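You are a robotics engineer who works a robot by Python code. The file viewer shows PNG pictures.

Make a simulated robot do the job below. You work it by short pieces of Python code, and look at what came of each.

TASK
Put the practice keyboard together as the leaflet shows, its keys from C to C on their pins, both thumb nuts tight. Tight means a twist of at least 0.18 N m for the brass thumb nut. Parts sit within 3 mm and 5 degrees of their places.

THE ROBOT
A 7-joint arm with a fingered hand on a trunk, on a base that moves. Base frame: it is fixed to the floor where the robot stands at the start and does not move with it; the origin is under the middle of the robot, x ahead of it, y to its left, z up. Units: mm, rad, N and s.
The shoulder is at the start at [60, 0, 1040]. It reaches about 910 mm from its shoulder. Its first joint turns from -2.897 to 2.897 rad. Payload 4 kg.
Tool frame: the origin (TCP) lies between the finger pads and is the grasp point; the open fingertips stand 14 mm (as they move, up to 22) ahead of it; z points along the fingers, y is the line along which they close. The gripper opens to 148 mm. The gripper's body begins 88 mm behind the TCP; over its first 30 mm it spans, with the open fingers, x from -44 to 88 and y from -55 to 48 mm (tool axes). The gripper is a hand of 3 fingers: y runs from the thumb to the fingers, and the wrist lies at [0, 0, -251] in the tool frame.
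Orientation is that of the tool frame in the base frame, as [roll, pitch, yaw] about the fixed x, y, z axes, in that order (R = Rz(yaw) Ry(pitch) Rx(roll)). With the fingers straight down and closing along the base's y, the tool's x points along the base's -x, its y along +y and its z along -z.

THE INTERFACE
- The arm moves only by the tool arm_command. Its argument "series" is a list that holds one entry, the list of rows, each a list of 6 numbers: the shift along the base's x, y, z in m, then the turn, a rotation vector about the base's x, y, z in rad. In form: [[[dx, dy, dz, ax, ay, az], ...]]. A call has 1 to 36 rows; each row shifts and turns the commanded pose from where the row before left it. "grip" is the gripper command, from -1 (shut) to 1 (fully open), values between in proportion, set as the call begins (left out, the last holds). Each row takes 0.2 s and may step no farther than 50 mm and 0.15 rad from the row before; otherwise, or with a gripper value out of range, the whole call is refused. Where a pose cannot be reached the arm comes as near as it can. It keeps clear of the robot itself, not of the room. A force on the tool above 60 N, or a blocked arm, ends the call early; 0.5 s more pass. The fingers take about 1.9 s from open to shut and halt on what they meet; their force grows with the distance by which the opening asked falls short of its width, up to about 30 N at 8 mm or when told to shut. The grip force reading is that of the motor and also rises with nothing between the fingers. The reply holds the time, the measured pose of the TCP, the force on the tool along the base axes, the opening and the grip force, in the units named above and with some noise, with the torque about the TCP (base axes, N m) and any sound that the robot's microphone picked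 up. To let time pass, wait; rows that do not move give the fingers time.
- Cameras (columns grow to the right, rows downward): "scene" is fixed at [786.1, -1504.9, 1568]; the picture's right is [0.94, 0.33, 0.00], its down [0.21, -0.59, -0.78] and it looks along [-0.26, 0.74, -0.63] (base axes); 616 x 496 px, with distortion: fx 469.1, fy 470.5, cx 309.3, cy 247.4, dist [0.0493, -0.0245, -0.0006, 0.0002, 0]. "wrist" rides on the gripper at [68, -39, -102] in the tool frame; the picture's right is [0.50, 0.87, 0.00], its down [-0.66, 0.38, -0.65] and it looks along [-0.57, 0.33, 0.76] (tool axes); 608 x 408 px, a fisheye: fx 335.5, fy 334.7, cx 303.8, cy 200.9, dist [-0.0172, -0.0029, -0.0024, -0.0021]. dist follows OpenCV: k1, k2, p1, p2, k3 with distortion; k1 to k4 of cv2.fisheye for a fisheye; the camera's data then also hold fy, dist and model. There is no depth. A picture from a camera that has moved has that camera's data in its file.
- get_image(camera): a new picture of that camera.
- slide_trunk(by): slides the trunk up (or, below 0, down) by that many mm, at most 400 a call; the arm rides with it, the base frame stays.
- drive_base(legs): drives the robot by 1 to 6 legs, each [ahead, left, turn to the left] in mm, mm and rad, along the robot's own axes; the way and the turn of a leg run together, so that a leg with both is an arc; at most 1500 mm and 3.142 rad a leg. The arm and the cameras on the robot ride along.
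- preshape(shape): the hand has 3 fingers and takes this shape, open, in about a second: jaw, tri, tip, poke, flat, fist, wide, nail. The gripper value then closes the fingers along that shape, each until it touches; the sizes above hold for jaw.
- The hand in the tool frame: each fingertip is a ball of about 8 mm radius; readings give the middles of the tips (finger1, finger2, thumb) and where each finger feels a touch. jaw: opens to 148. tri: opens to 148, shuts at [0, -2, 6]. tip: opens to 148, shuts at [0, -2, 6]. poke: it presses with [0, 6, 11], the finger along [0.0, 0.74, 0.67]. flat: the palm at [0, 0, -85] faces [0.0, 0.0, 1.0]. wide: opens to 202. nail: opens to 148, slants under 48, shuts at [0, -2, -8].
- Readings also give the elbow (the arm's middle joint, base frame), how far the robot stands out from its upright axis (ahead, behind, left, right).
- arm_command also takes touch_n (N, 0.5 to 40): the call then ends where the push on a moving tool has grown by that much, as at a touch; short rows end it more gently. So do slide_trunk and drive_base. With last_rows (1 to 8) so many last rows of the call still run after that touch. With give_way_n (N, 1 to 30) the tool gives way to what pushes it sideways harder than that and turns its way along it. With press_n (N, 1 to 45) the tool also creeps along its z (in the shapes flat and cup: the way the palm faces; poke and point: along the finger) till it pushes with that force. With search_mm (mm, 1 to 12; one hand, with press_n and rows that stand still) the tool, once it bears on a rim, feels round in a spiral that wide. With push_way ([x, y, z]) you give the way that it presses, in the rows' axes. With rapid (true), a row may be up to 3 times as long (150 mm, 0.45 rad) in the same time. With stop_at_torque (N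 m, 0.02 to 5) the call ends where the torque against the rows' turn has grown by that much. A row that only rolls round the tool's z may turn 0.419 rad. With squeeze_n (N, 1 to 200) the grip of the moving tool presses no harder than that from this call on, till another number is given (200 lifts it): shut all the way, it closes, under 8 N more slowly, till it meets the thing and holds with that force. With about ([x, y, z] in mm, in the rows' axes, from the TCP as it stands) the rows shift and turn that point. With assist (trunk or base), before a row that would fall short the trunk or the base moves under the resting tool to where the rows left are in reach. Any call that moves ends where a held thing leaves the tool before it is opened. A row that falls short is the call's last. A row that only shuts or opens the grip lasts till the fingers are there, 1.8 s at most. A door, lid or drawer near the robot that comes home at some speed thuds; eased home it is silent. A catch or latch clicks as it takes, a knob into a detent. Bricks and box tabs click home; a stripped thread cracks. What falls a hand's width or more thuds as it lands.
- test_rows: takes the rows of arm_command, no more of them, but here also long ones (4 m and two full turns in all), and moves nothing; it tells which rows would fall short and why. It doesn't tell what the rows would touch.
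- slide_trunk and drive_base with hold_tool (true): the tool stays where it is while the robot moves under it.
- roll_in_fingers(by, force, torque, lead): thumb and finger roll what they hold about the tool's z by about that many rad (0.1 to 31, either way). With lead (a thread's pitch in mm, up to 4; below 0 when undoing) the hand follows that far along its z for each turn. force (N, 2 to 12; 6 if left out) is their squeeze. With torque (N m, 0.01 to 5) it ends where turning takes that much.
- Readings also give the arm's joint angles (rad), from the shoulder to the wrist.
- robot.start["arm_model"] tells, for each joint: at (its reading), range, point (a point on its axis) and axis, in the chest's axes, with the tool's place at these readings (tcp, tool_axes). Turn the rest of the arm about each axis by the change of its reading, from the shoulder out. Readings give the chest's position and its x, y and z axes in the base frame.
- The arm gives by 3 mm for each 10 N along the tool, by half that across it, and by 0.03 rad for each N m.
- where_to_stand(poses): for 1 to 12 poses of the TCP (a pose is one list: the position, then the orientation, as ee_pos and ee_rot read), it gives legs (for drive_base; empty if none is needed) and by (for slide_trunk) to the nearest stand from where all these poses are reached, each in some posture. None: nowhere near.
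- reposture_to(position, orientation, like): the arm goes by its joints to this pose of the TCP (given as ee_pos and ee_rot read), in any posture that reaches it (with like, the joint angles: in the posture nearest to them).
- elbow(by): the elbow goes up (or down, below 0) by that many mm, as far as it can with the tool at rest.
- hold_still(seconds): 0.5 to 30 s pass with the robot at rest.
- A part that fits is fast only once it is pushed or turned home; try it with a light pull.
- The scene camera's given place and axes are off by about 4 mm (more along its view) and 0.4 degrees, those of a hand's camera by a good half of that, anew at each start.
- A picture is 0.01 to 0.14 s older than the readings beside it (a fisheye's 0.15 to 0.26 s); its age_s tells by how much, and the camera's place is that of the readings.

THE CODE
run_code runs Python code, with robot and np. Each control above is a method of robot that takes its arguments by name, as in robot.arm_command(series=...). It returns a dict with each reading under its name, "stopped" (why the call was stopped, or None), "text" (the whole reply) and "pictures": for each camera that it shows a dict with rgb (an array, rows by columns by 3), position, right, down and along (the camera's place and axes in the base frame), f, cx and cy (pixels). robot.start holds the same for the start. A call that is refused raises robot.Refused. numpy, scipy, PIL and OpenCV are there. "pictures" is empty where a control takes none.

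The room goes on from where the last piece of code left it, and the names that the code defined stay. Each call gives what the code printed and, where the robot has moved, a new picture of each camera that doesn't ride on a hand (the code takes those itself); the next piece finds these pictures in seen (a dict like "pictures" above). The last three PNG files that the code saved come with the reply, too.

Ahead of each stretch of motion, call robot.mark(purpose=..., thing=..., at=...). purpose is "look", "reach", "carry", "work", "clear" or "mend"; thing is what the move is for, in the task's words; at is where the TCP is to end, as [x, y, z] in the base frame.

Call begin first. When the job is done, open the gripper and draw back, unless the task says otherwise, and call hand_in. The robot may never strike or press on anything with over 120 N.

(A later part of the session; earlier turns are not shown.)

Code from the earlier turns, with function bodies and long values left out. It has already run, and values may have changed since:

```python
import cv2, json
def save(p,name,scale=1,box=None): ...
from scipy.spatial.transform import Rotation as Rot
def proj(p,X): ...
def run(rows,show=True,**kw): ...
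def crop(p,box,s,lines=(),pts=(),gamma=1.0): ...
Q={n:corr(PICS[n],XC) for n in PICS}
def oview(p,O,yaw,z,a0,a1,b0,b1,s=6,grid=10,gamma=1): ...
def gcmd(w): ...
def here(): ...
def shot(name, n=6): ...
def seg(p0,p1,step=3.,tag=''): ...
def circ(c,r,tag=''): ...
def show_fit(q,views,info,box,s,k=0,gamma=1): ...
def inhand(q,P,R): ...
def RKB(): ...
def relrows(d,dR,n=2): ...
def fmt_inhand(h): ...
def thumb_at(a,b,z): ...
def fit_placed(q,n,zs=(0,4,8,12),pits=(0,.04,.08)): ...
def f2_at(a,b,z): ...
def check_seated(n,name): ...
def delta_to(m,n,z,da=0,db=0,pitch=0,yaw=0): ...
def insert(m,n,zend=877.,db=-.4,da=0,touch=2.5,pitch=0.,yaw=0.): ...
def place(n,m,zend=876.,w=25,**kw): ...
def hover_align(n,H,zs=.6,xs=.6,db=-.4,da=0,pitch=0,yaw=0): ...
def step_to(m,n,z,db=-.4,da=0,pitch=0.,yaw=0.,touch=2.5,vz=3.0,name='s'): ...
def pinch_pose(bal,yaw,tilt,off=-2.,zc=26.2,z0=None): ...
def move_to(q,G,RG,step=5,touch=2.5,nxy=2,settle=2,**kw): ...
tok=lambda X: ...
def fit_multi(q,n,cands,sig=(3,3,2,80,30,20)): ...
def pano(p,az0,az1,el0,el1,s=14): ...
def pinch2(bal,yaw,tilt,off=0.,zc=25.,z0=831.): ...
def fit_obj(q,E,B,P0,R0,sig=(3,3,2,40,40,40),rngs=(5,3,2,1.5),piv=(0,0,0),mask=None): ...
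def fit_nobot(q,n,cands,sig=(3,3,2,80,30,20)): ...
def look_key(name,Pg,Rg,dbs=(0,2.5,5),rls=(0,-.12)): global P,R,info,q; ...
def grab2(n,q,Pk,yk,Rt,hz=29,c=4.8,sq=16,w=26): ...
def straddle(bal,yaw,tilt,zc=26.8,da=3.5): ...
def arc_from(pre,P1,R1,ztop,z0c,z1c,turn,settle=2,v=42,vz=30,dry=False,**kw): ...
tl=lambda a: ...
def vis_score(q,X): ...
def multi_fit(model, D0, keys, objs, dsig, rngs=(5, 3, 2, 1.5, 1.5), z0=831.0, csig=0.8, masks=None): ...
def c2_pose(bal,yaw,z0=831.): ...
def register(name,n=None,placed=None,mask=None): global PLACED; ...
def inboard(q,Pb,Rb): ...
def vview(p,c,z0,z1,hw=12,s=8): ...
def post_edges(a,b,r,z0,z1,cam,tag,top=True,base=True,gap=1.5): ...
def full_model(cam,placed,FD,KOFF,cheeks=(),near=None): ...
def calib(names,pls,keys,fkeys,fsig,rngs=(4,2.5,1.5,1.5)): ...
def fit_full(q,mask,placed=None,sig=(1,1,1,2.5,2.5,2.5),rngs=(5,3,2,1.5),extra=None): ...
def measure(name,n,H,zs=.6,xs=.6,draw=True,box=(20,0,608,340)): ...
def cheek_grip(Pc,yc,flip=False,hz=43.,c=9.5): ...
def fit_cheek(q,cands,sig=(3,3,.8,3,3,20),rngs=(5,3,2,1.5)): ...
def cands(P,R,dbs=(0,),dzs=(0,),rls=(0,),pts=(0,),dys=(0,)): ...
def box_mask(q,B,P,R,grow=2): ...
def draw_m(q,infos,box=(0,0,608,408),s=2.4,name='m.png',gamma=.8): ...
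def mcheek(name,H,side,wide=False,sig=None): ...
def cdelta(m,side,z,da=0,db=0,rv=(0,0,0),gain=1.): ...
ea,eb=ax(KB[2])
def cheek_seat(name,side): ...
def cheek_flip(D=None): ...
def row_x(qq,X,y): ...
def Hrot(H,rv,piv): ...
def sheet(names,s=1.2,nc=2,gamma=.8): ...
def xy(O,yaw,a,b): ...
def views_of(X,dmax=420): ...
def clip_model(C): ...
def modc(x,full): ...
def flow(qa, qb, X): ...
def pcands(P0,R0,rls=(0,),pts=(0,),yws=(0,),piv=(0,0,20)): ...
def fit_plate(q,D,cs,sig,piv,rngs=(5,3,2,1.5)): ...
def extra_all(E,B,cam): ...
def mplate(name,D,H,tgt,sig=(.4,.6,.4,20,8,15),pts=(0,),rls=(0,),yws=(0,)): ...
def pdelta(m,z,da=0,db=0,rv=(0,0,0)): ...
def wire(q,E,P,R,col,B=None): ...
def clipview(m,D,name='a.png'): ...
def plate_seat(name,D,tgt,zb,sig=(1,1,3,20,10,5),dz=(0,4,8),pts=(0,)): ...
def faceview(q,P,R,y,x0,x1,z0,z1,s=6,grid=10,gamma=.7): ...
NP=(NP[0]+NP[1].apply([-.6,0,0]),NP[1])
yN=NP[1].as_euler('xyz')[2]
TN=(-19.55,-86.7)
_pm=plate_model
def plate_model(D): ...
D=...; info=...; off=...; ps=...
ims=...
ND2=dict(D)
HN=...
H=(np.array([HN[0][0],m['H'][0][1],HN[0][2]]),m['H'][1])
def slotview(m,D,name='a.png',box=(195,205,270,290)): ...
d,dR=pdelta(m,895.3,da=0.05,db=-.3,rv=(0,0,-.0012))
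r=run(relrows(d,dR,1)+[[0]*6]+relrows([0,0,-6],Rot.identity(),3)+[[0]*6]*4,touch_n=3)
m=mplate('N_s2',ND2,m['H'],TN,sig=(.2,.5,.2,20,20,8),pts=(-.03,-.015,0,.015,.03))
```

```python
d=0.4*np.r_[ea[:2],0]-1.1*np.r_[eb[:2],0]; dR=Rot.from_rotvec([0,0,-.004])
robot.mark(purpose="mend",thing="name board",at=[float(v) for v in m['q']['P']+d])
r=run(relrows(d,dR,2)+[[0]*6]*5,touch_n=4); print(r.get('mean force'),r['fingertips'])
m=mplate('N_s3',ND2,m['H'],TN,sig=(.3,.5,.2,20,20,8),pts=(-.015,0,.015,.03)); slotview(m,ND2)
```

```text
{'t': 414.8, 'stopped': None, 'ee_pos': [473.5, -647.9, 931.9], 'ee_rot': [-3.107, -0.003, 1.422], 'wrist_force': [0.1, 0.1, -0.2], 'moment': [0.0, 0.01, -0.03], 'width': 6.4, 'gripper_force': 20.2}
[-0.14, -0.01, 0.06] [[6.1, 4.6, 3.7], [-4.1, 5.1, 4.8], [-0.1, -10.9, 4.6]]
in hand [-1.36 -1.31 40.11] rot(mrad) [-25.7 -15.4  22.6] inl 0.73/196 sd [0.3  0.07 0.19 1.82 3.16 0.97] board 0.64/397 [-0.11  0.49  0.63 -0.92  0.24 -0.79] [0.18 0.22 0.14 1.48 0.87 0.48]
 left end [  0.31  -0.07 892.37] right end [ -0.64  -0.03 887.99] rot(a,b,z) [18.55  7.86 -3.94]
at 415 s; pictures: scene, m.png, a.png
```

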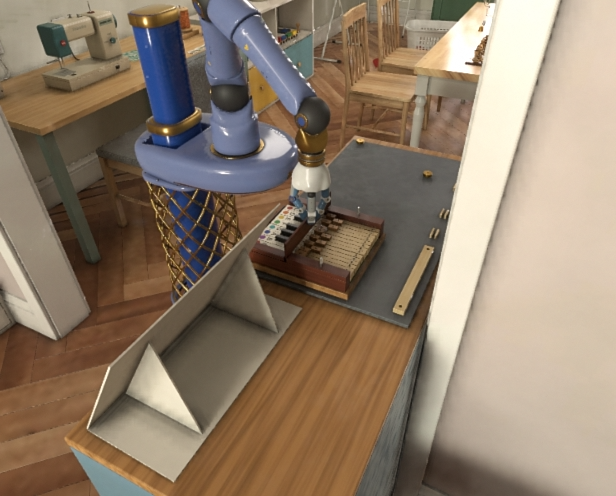

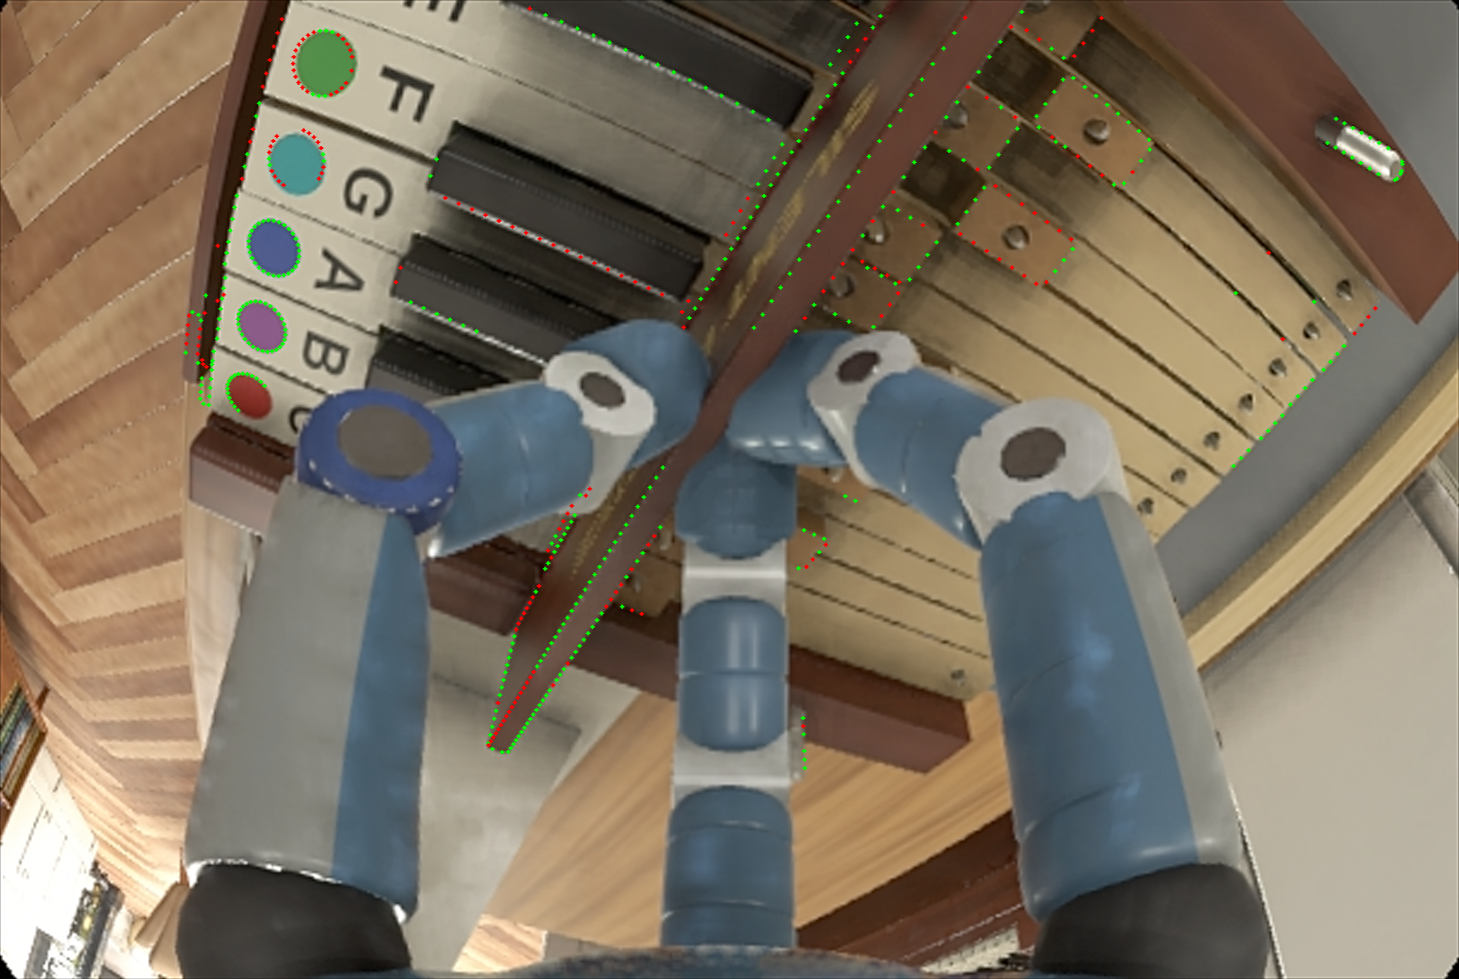

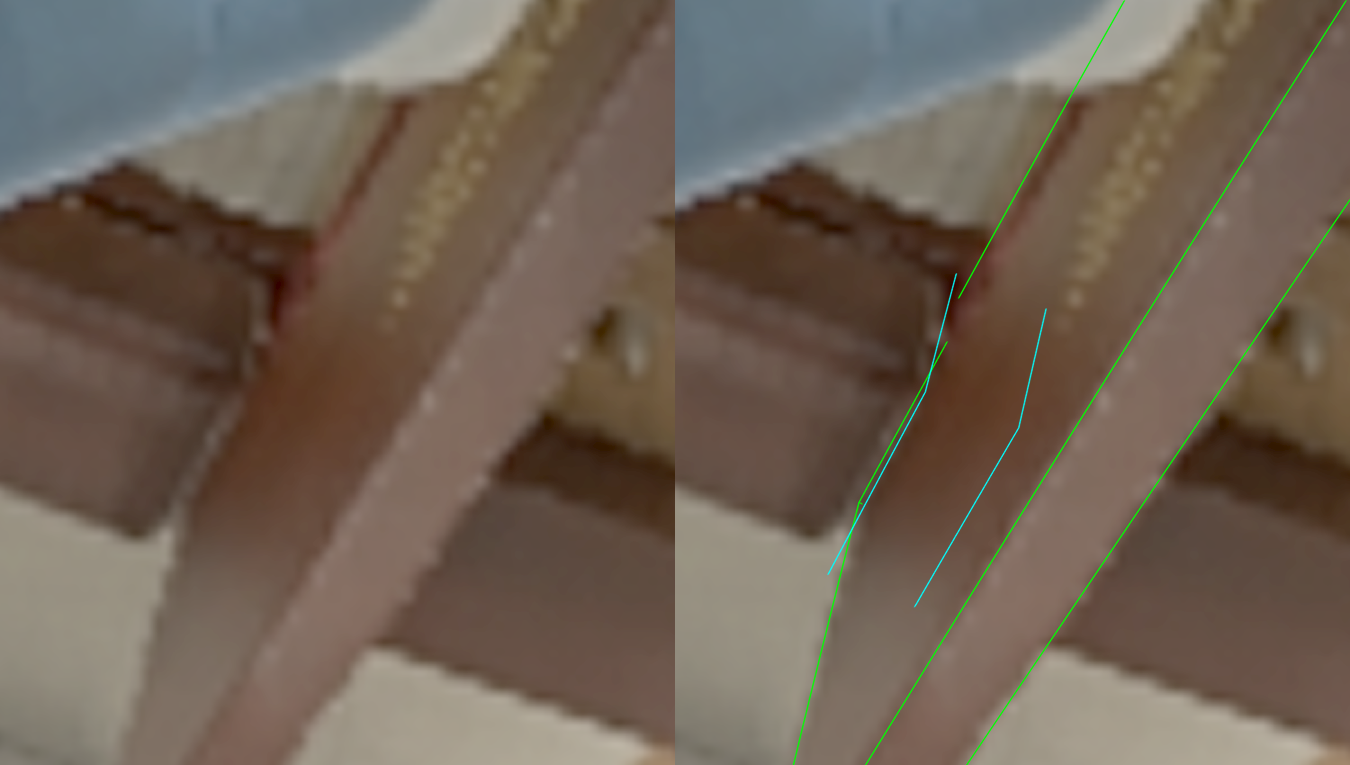

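```python
d=0.7*np.r_[ea[:2],0]+[0,0,-.9]
r=run(relrows(d,Rot.identity(),2)+[[0]*6]*5,touch_n=4); print(r.get('mean force'),r['fingertips'])
m=mplate('N_s4',ND2,m['H'],TN,sig=(.3,.5,.2,20,20,8),pts=(-.015,0,.015,.03)); slotview(m,ND2)
```

```text
{'t': 416.4, 'stopped': None, 'ee_pos': [475.1, -648.6, 931.0], 'ee_rot': [-3.107, -0.001, 1.422], 'wrist_force': [-1.0, -0.7, -1.2], 'moment': [0.01, 0.03, -0.04], 'width': 6.4, 'gripper_force': 19.8}
[-0.35, 0.01, -0.51] [[6.1, 4.6, 3.7], [-4.1, 5.1, 4.8], [-0.1, -10.9, 4.6]]
in hand [-1.95 -1.34 40.08] rot(mrad) [-24.7   0.   20.6] inl 0.78/196 sd [0.3  0.07 0.19 1.84 2.96 0.92] board 0.64/394 [ 0.97  0.13  1.05 -1.65  0.12 -1.44] [0.17 0.21 0.14 1.4  0.83 0.48]
 left end [  1.44  -0.22 889.1 ] right end [  0.01  -0.22 888.54] rot(a,b,z) [ 2.42  8.88 -6.01]
at 416 s; pictures: scene, m.png, a.png
```

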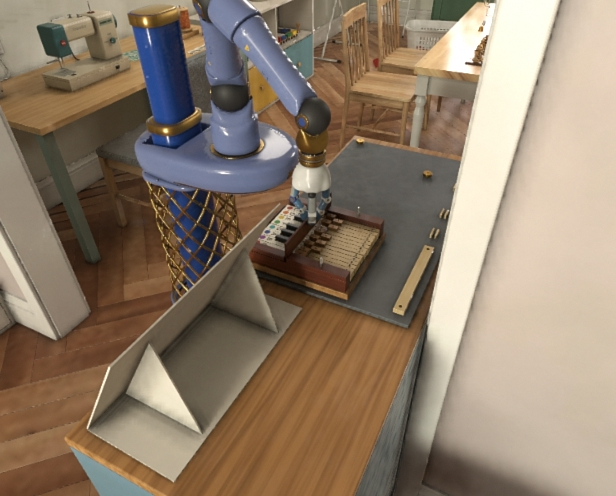

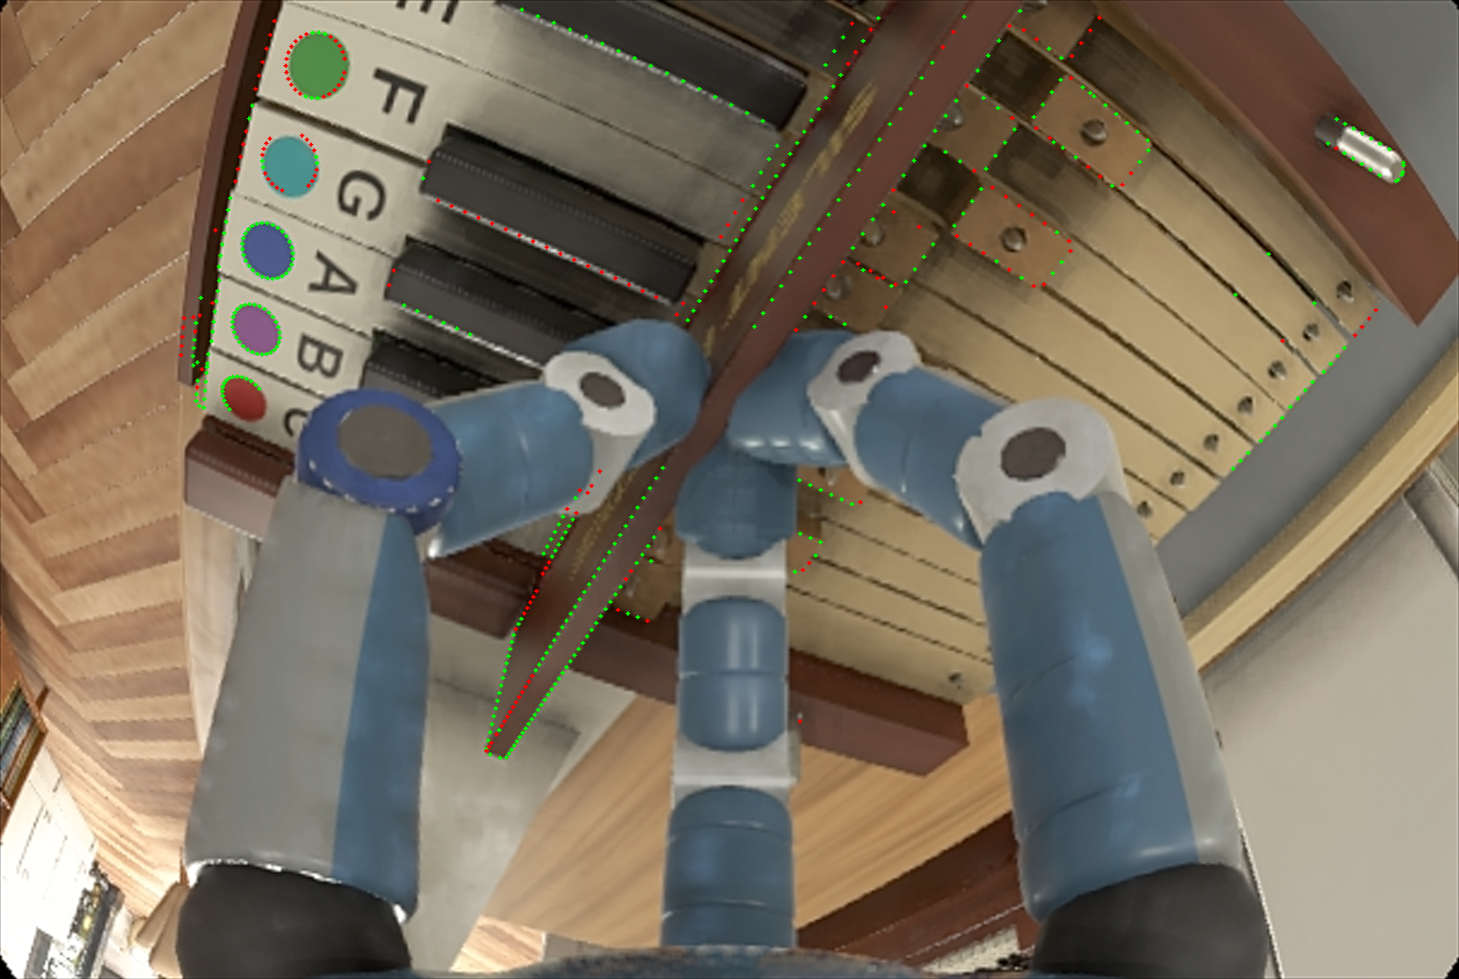

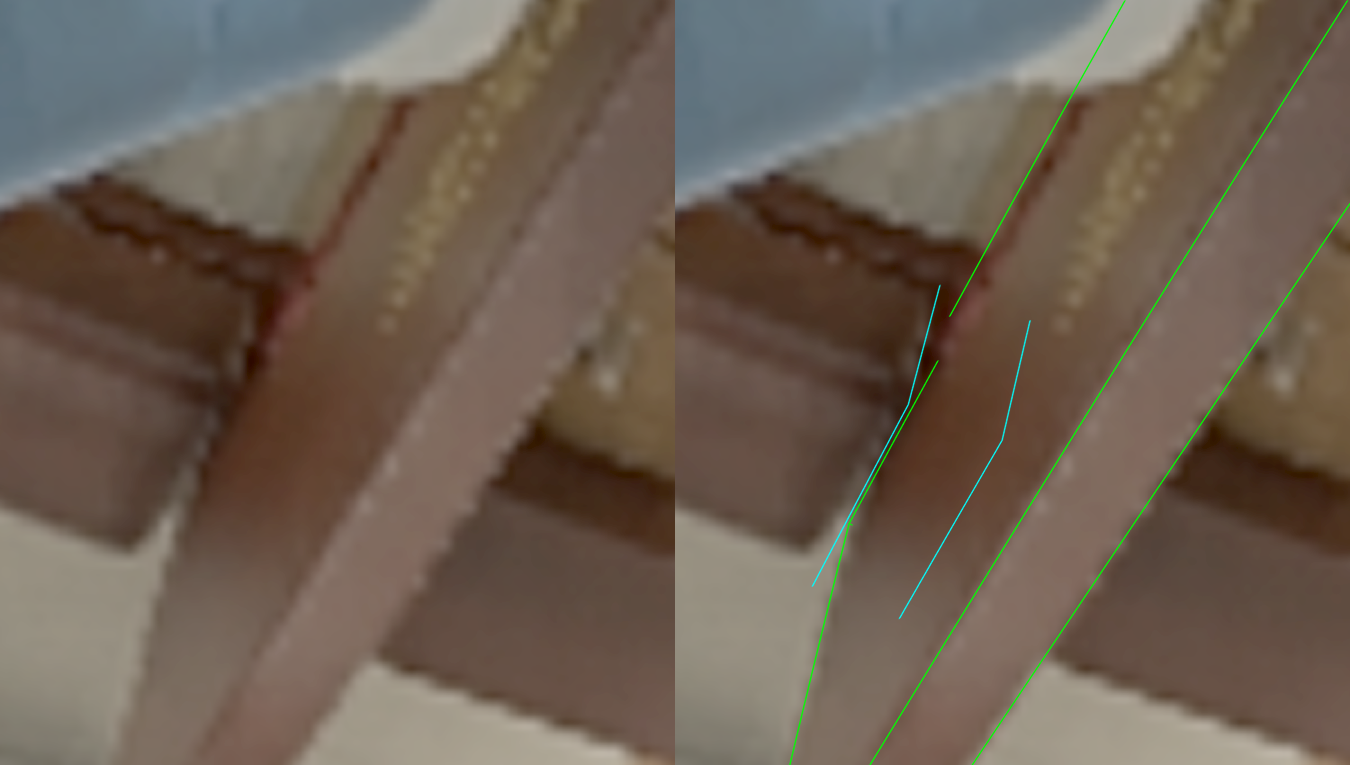

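```python
robot.mark(purpose="carry",thing="name board",at=[float(v) for v in m['q']['P']+[0,0,-8.5]])
r=run(relrows([0,0,-6],Rot.identity(),2)+relrows([0,0,-4],Rot.identity(),4)+[[0]*6]*3,touch_n=3); print(r.get('mean force'),r['fingertips'])
m=mplate('N_s5',ND2,m['H'],TN,sig=(.3,.5,.3,20,20,8),pts=(-.015,0,.015)); slotview(m,ND2,box=(195,215,270,320))
```

```text
{'t': 418.5, 'stopped': "stopped in row 8: the force on the tool changed by as much as was asked; the commanded pose now lies on the row's line, as far along as the tool got", 'ee_pos': [475.9, -649.4, 921.2], 'ee_rot': [-3.107, -0.001, 1.422], 'wrist_force': [0.0, 0.4, 1.7], 'moment': [-0.02, 0.0, 0.02], 'width': 6.4, 'gripper_force': 20.0}
STOPPED stopped in row 8: the force on the tool changed by as much as was asked; the commanded pose now lies on the row's line, as far along as the tool got
[0.89, 0.81, 3.14] [[6.1, 4.6, 3.7], [-4.1, 5.1, 4.8], [-0.1, -10.9, 4.6]]
in hand [-2.11 -1.35 40.02] rot(mrad) [-24.    4.4  20.3] inl 0.73/192 sd [0.3  0.09 0.28 2.   3.43 1.07] board 0.61/402 [ 1.04 -0.2   0.14 -1.26  0.27 -1.91] [0.16 0.2  0.13 1.36 0.77 0.48]
 left end [  1.6   -0.9  879.57] right end [  0.05  -0.9  880.22] rot(a,b,z) [-2.71  9.92 -6.58]
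at 418 s; pictures: scene, m.png, a.png
```

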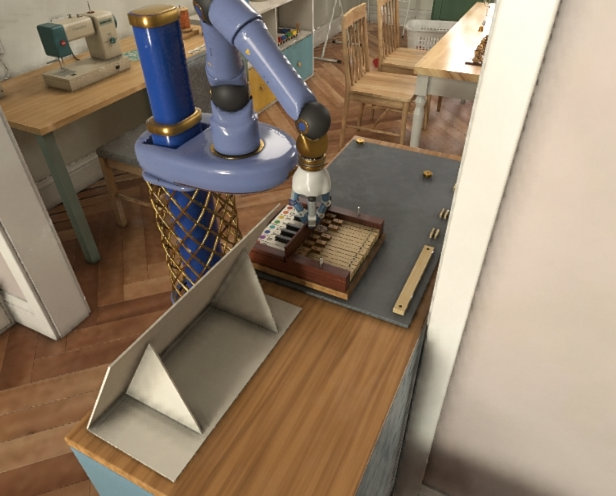

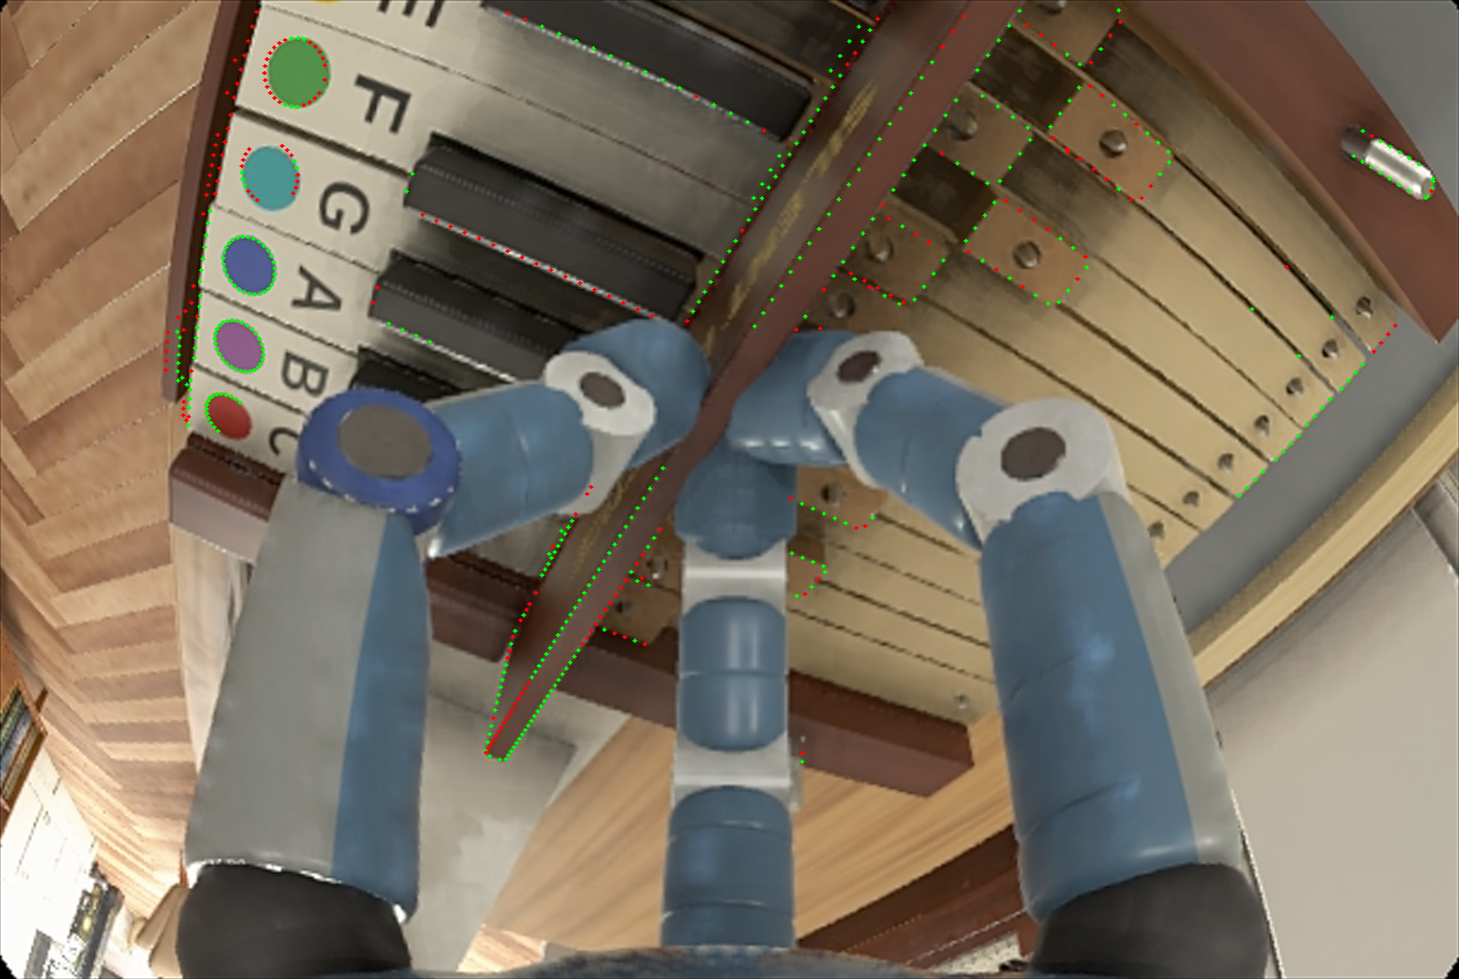

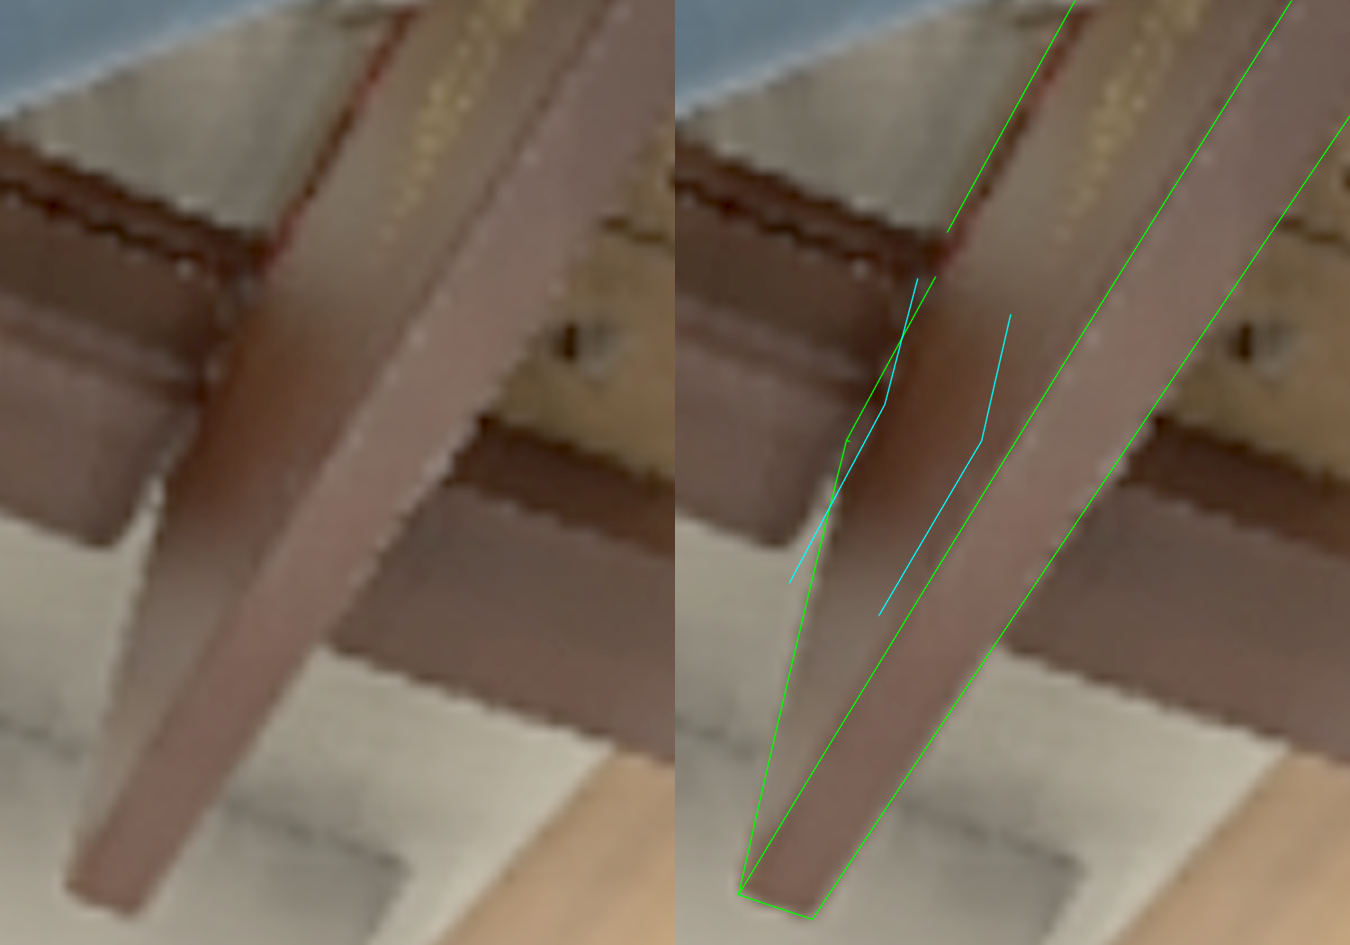

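```python
robot.mark(purpose="clear",thing="name board",at=[float(v) for v in here()[0]])
r=run([[0]*6]*3,grip=gcmd(38)); q=shot('N_rel')
mn=plate_seat('N_rel',ND2,TN,881.,dz=(0,)); slotview(mn,ND2,name='b.png',box=(195,215,270,320))
RO=(737.5,-672.); ry=np.arctan2(218,25)
ims=[]
for n in ['S_low','S_pre','Gs_pre2','Gs_m2','B_pre','C2_pre','N_rel']:
    im=oview(Q[n],RO,ry,841.5,-135,135,-18,18,s=5.3,grid=10,gamma=.8).copy(); cv2.putText(im,n,(650,30),0,.6,(255,255,0),2); ims.append(im); print(n,Q[n]['position'])
save(np.vstack(ims),'a.png')
```

```text
{'t': 420.2, 'stopped': None, 'ee_pos': [476.0, -649.4, 920.8], 'ee_rot': [-3.107, -0.001, 1.422], 'wrist_force': [0.5, -1.0, -0.4], 'moment': [-0.01, 0.02, 0.02], 'width': 37.6, 'gripper_force': 0.0}
seat: left end [1.   0.14 0.97] right end [ 0.1   0.14 -0.18] rot(a,b,z) [ 4.85  5.9  -3.8 ] inl 0.78 0.64 [0.92 0.16 0.68 2.61 5.62 1.63]
S_low [ 734.42 -365.82  959.25]
S_pre [ 734.8  -367.66  983.82]
Gs_pre2 [ 770.09 -359.17  984.17]
Gs_m2 [ 703.94 -421.6   970.32]
B_pre [ 732.05 -668.84  985.72]
C2_pre [ 655.41 -299.67  989.27]
N_rel [ 451.47 -577.61 1024.99]
at 420 s; pictures: scene, m.png, b.png, a.png
```

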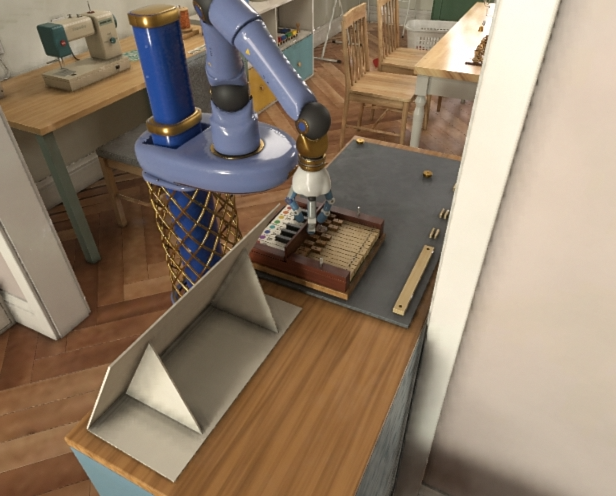

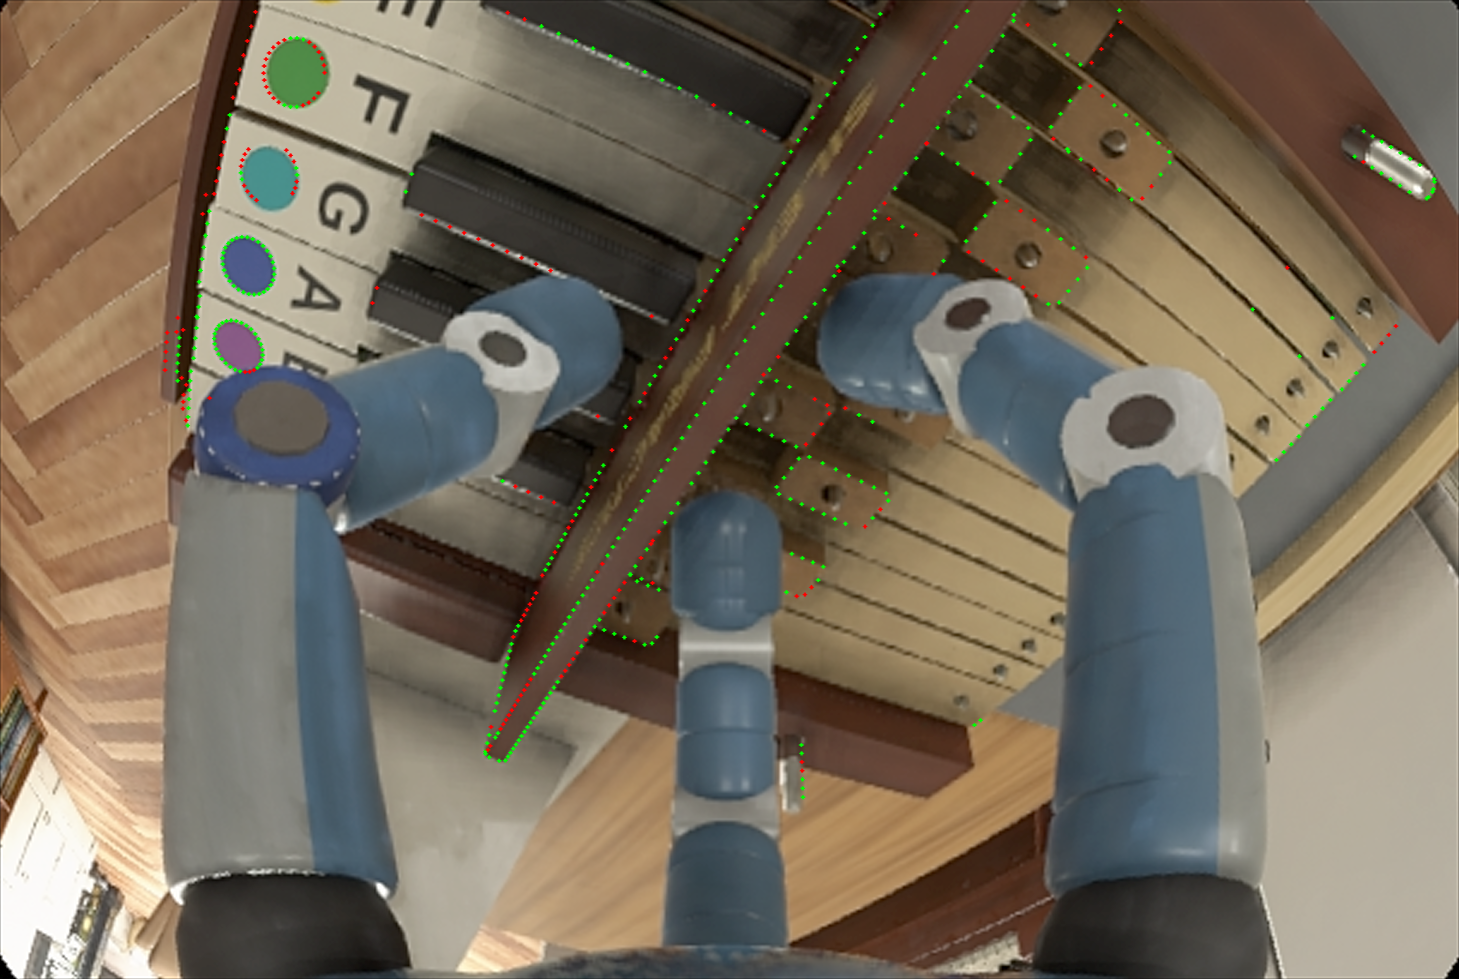

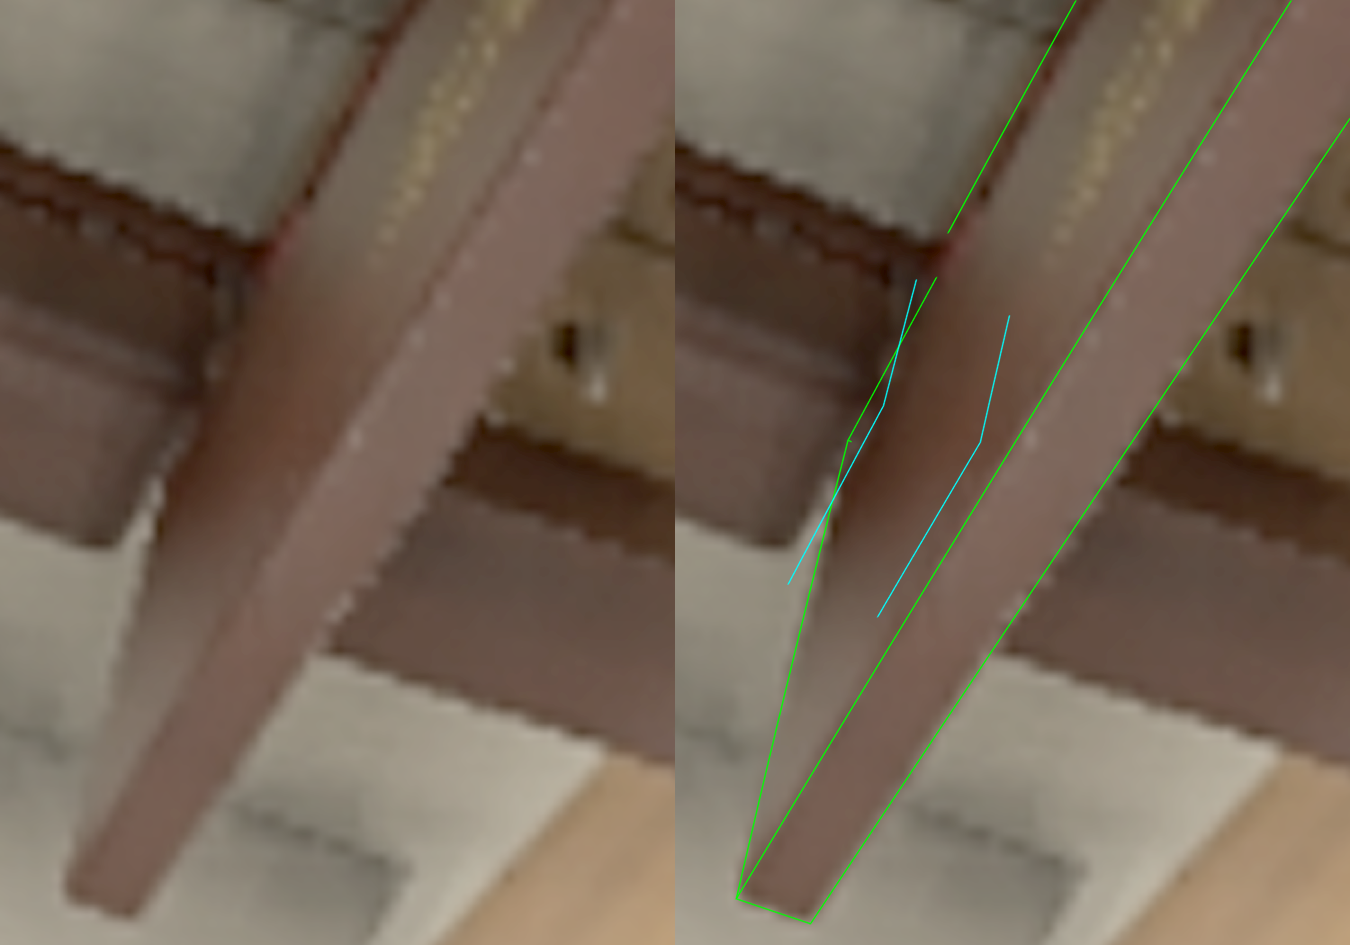

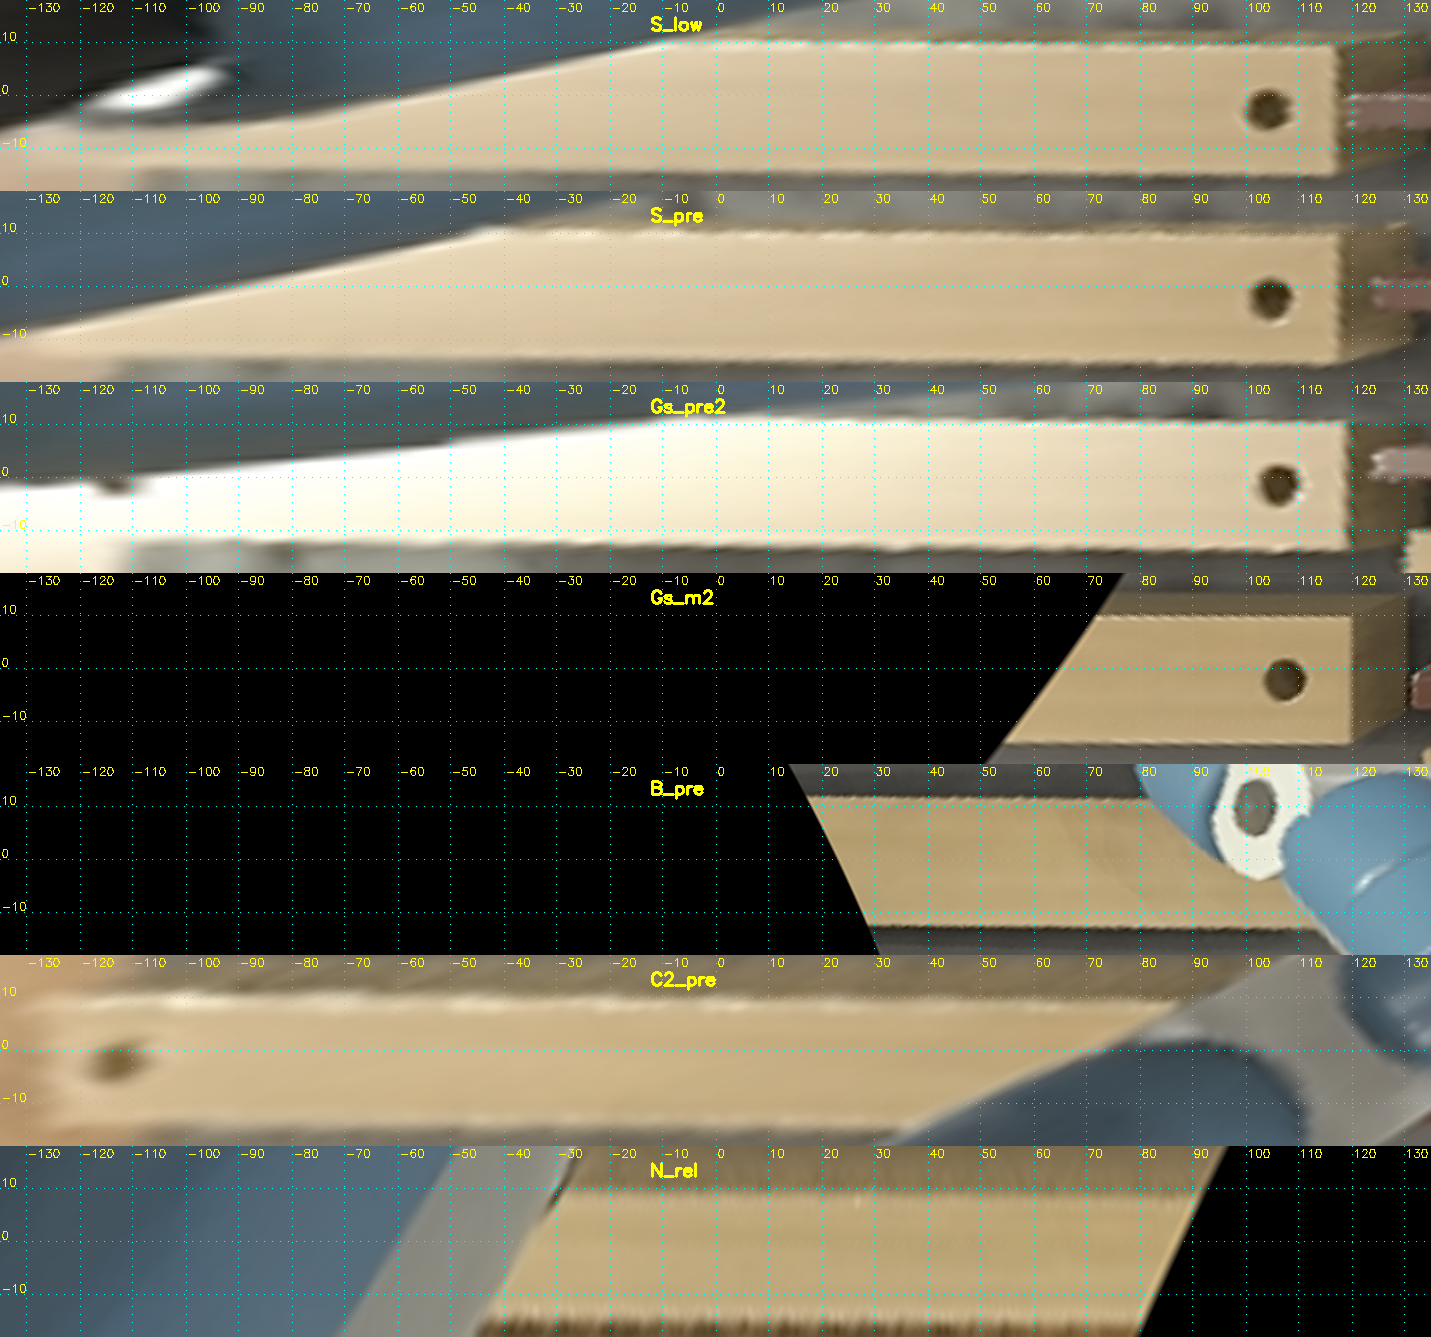

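```python
def rail_model(D):
    E,B=_pm(D); E=[(e[0],e[1],e[2],'vert' if e[3]=='btnend' else e[3]) for e in E]
    return E+[circ((s*D['hx'],0,D['h']),D['r'],'h1') for s in (-1,1)],B
D,ps,off,info=multi_fit(rail_model,dict(L=243.,t=24.,h=11.,hx=109.,r=3.8),['L','t','h','r'],[(xy(RO,ry,-2.5,-1.3),ry-.005,['S_low','S_pre','S_lift2','Gs_pre2','Gs_m2','Gs_m2rel','B_pre','B_low','C2_pre','N_rel','N_hov'])],[2,1,1.5,.3],csig=.8)
print(D,ps[0][0],ps[0][1].as_euler('xyz')*1000,{k:v.round(1) for k,v in off.items()},info['inl'],info['n'],info['sd'][:7]); RD_=D; RP=ps[0]
ims=[show_fit(Q[n],info['views'],info,(0,0,608,408),1.2,k=i,gamma=.8) for i,(k,n) in enumerate(info['names']) if n in('S_pre','Gs_m2','B_pre','N_hov')]
save(np.vstack([np.hstack(ims[i:i+2]) for i in (0,2)]),'a.png')
ims=[]
for n,c in [('N_pre',(695,-185)),('N_low',(695,-185)),('As_pre',(695,-185)),('As_low',(695,-185)),('F_pre',(695,-185)),('A_pre',(695,-185)),('k3c',(695,-185)),('k3c',(436,-42))]:
    q=Q[n]; uv=proj(q,np.array([[c[0],c[1],837.]]))[0]; w=6500/np.linalg.norm(q['position']-[c[0],c[1],837]); im=crop(q,(int(uv[0]-w),int(uv[1]-w),int(uv[0]-w)+int(2*w),int(uv[1]-w)+int(2*w)),355/int(2*w),gamma=.8); ims.append(cv2.resize(im,(355,355))); print(n,q['position'])
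save(np.vstack([np.hstack(ims[:4]),np.hstack(ims[4:])]),'b.png')
print(views_of(np.array([436,-42,838.]),600))
```

```text
{'L': np.float64(243.19146375378483), 't': np.float64(24.19140432615432), 'h': np.float64(10.993527518342274), 'hx': 109.0, 'r': np.float64(3.7249224887692702)} [ 738.56 -673.73  831.  ] [   0.      0.   1450.04] {'B_low': array([-0.7,  0.1,  0.3]), 'B_pre': array([-1.2,  0.1, -0.1]), 'C2_pre': array([ 0.3, -0. ,  0.4]), 'Gs_m2': array([ 0.1,  0.1, -0.4]), 'Gs_m2rel': array([0.9, 0.5, 0.1]), 'Gs_pre2': array([-0.5, -0.1,  0.2]), 'N_hov': array([0.7, 1.2, 1.1]), 'N_rel': array([ 0.4, -0. ,  0.3]), 'S_lift2': array([-0. , -0.5,  0.6]), 'S_low': array([ 0.1, -0.6,  1. ]), 'S_pre': array([-0.1, -0.7,  0.9])} 0.9378980891719745 1256 [0.28 0.06 0.09 0.07 0.27 0.44 0.71]
N_pre [ 754.32 -115.92  994.33]
N_low [ 752.72 -117.92  973.03]
As_pre [ 753.79 -138.25  987.32]
As_low [ 755.79 -137.96  961.42]
F_pre [ 714.06 -125.87  988.3 ]
A_pre [688.41 -82.83 987.83]
k3c [ 525.3  -504.42 1093.29]
k3c [ 525.3  -504.42 1093.29]
[(287, 'E_pre', array([190., 290.])), (378, 'C_pre', array([232., 339.])), (412, 'C_pre2', array([212., 379.])), (412, 'C_pre3', array([212., 379.])), (425, 'C_grip', array([208., 379.])), (487, 'C_lift', array([245., 321.])), (535, 'k3b', array([433., 299.])), (535, 'k3c', array([433., 301.])), (536, 'k3', array([433., 302.]))]
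at 420 s; pictures: a.png, b.png
```

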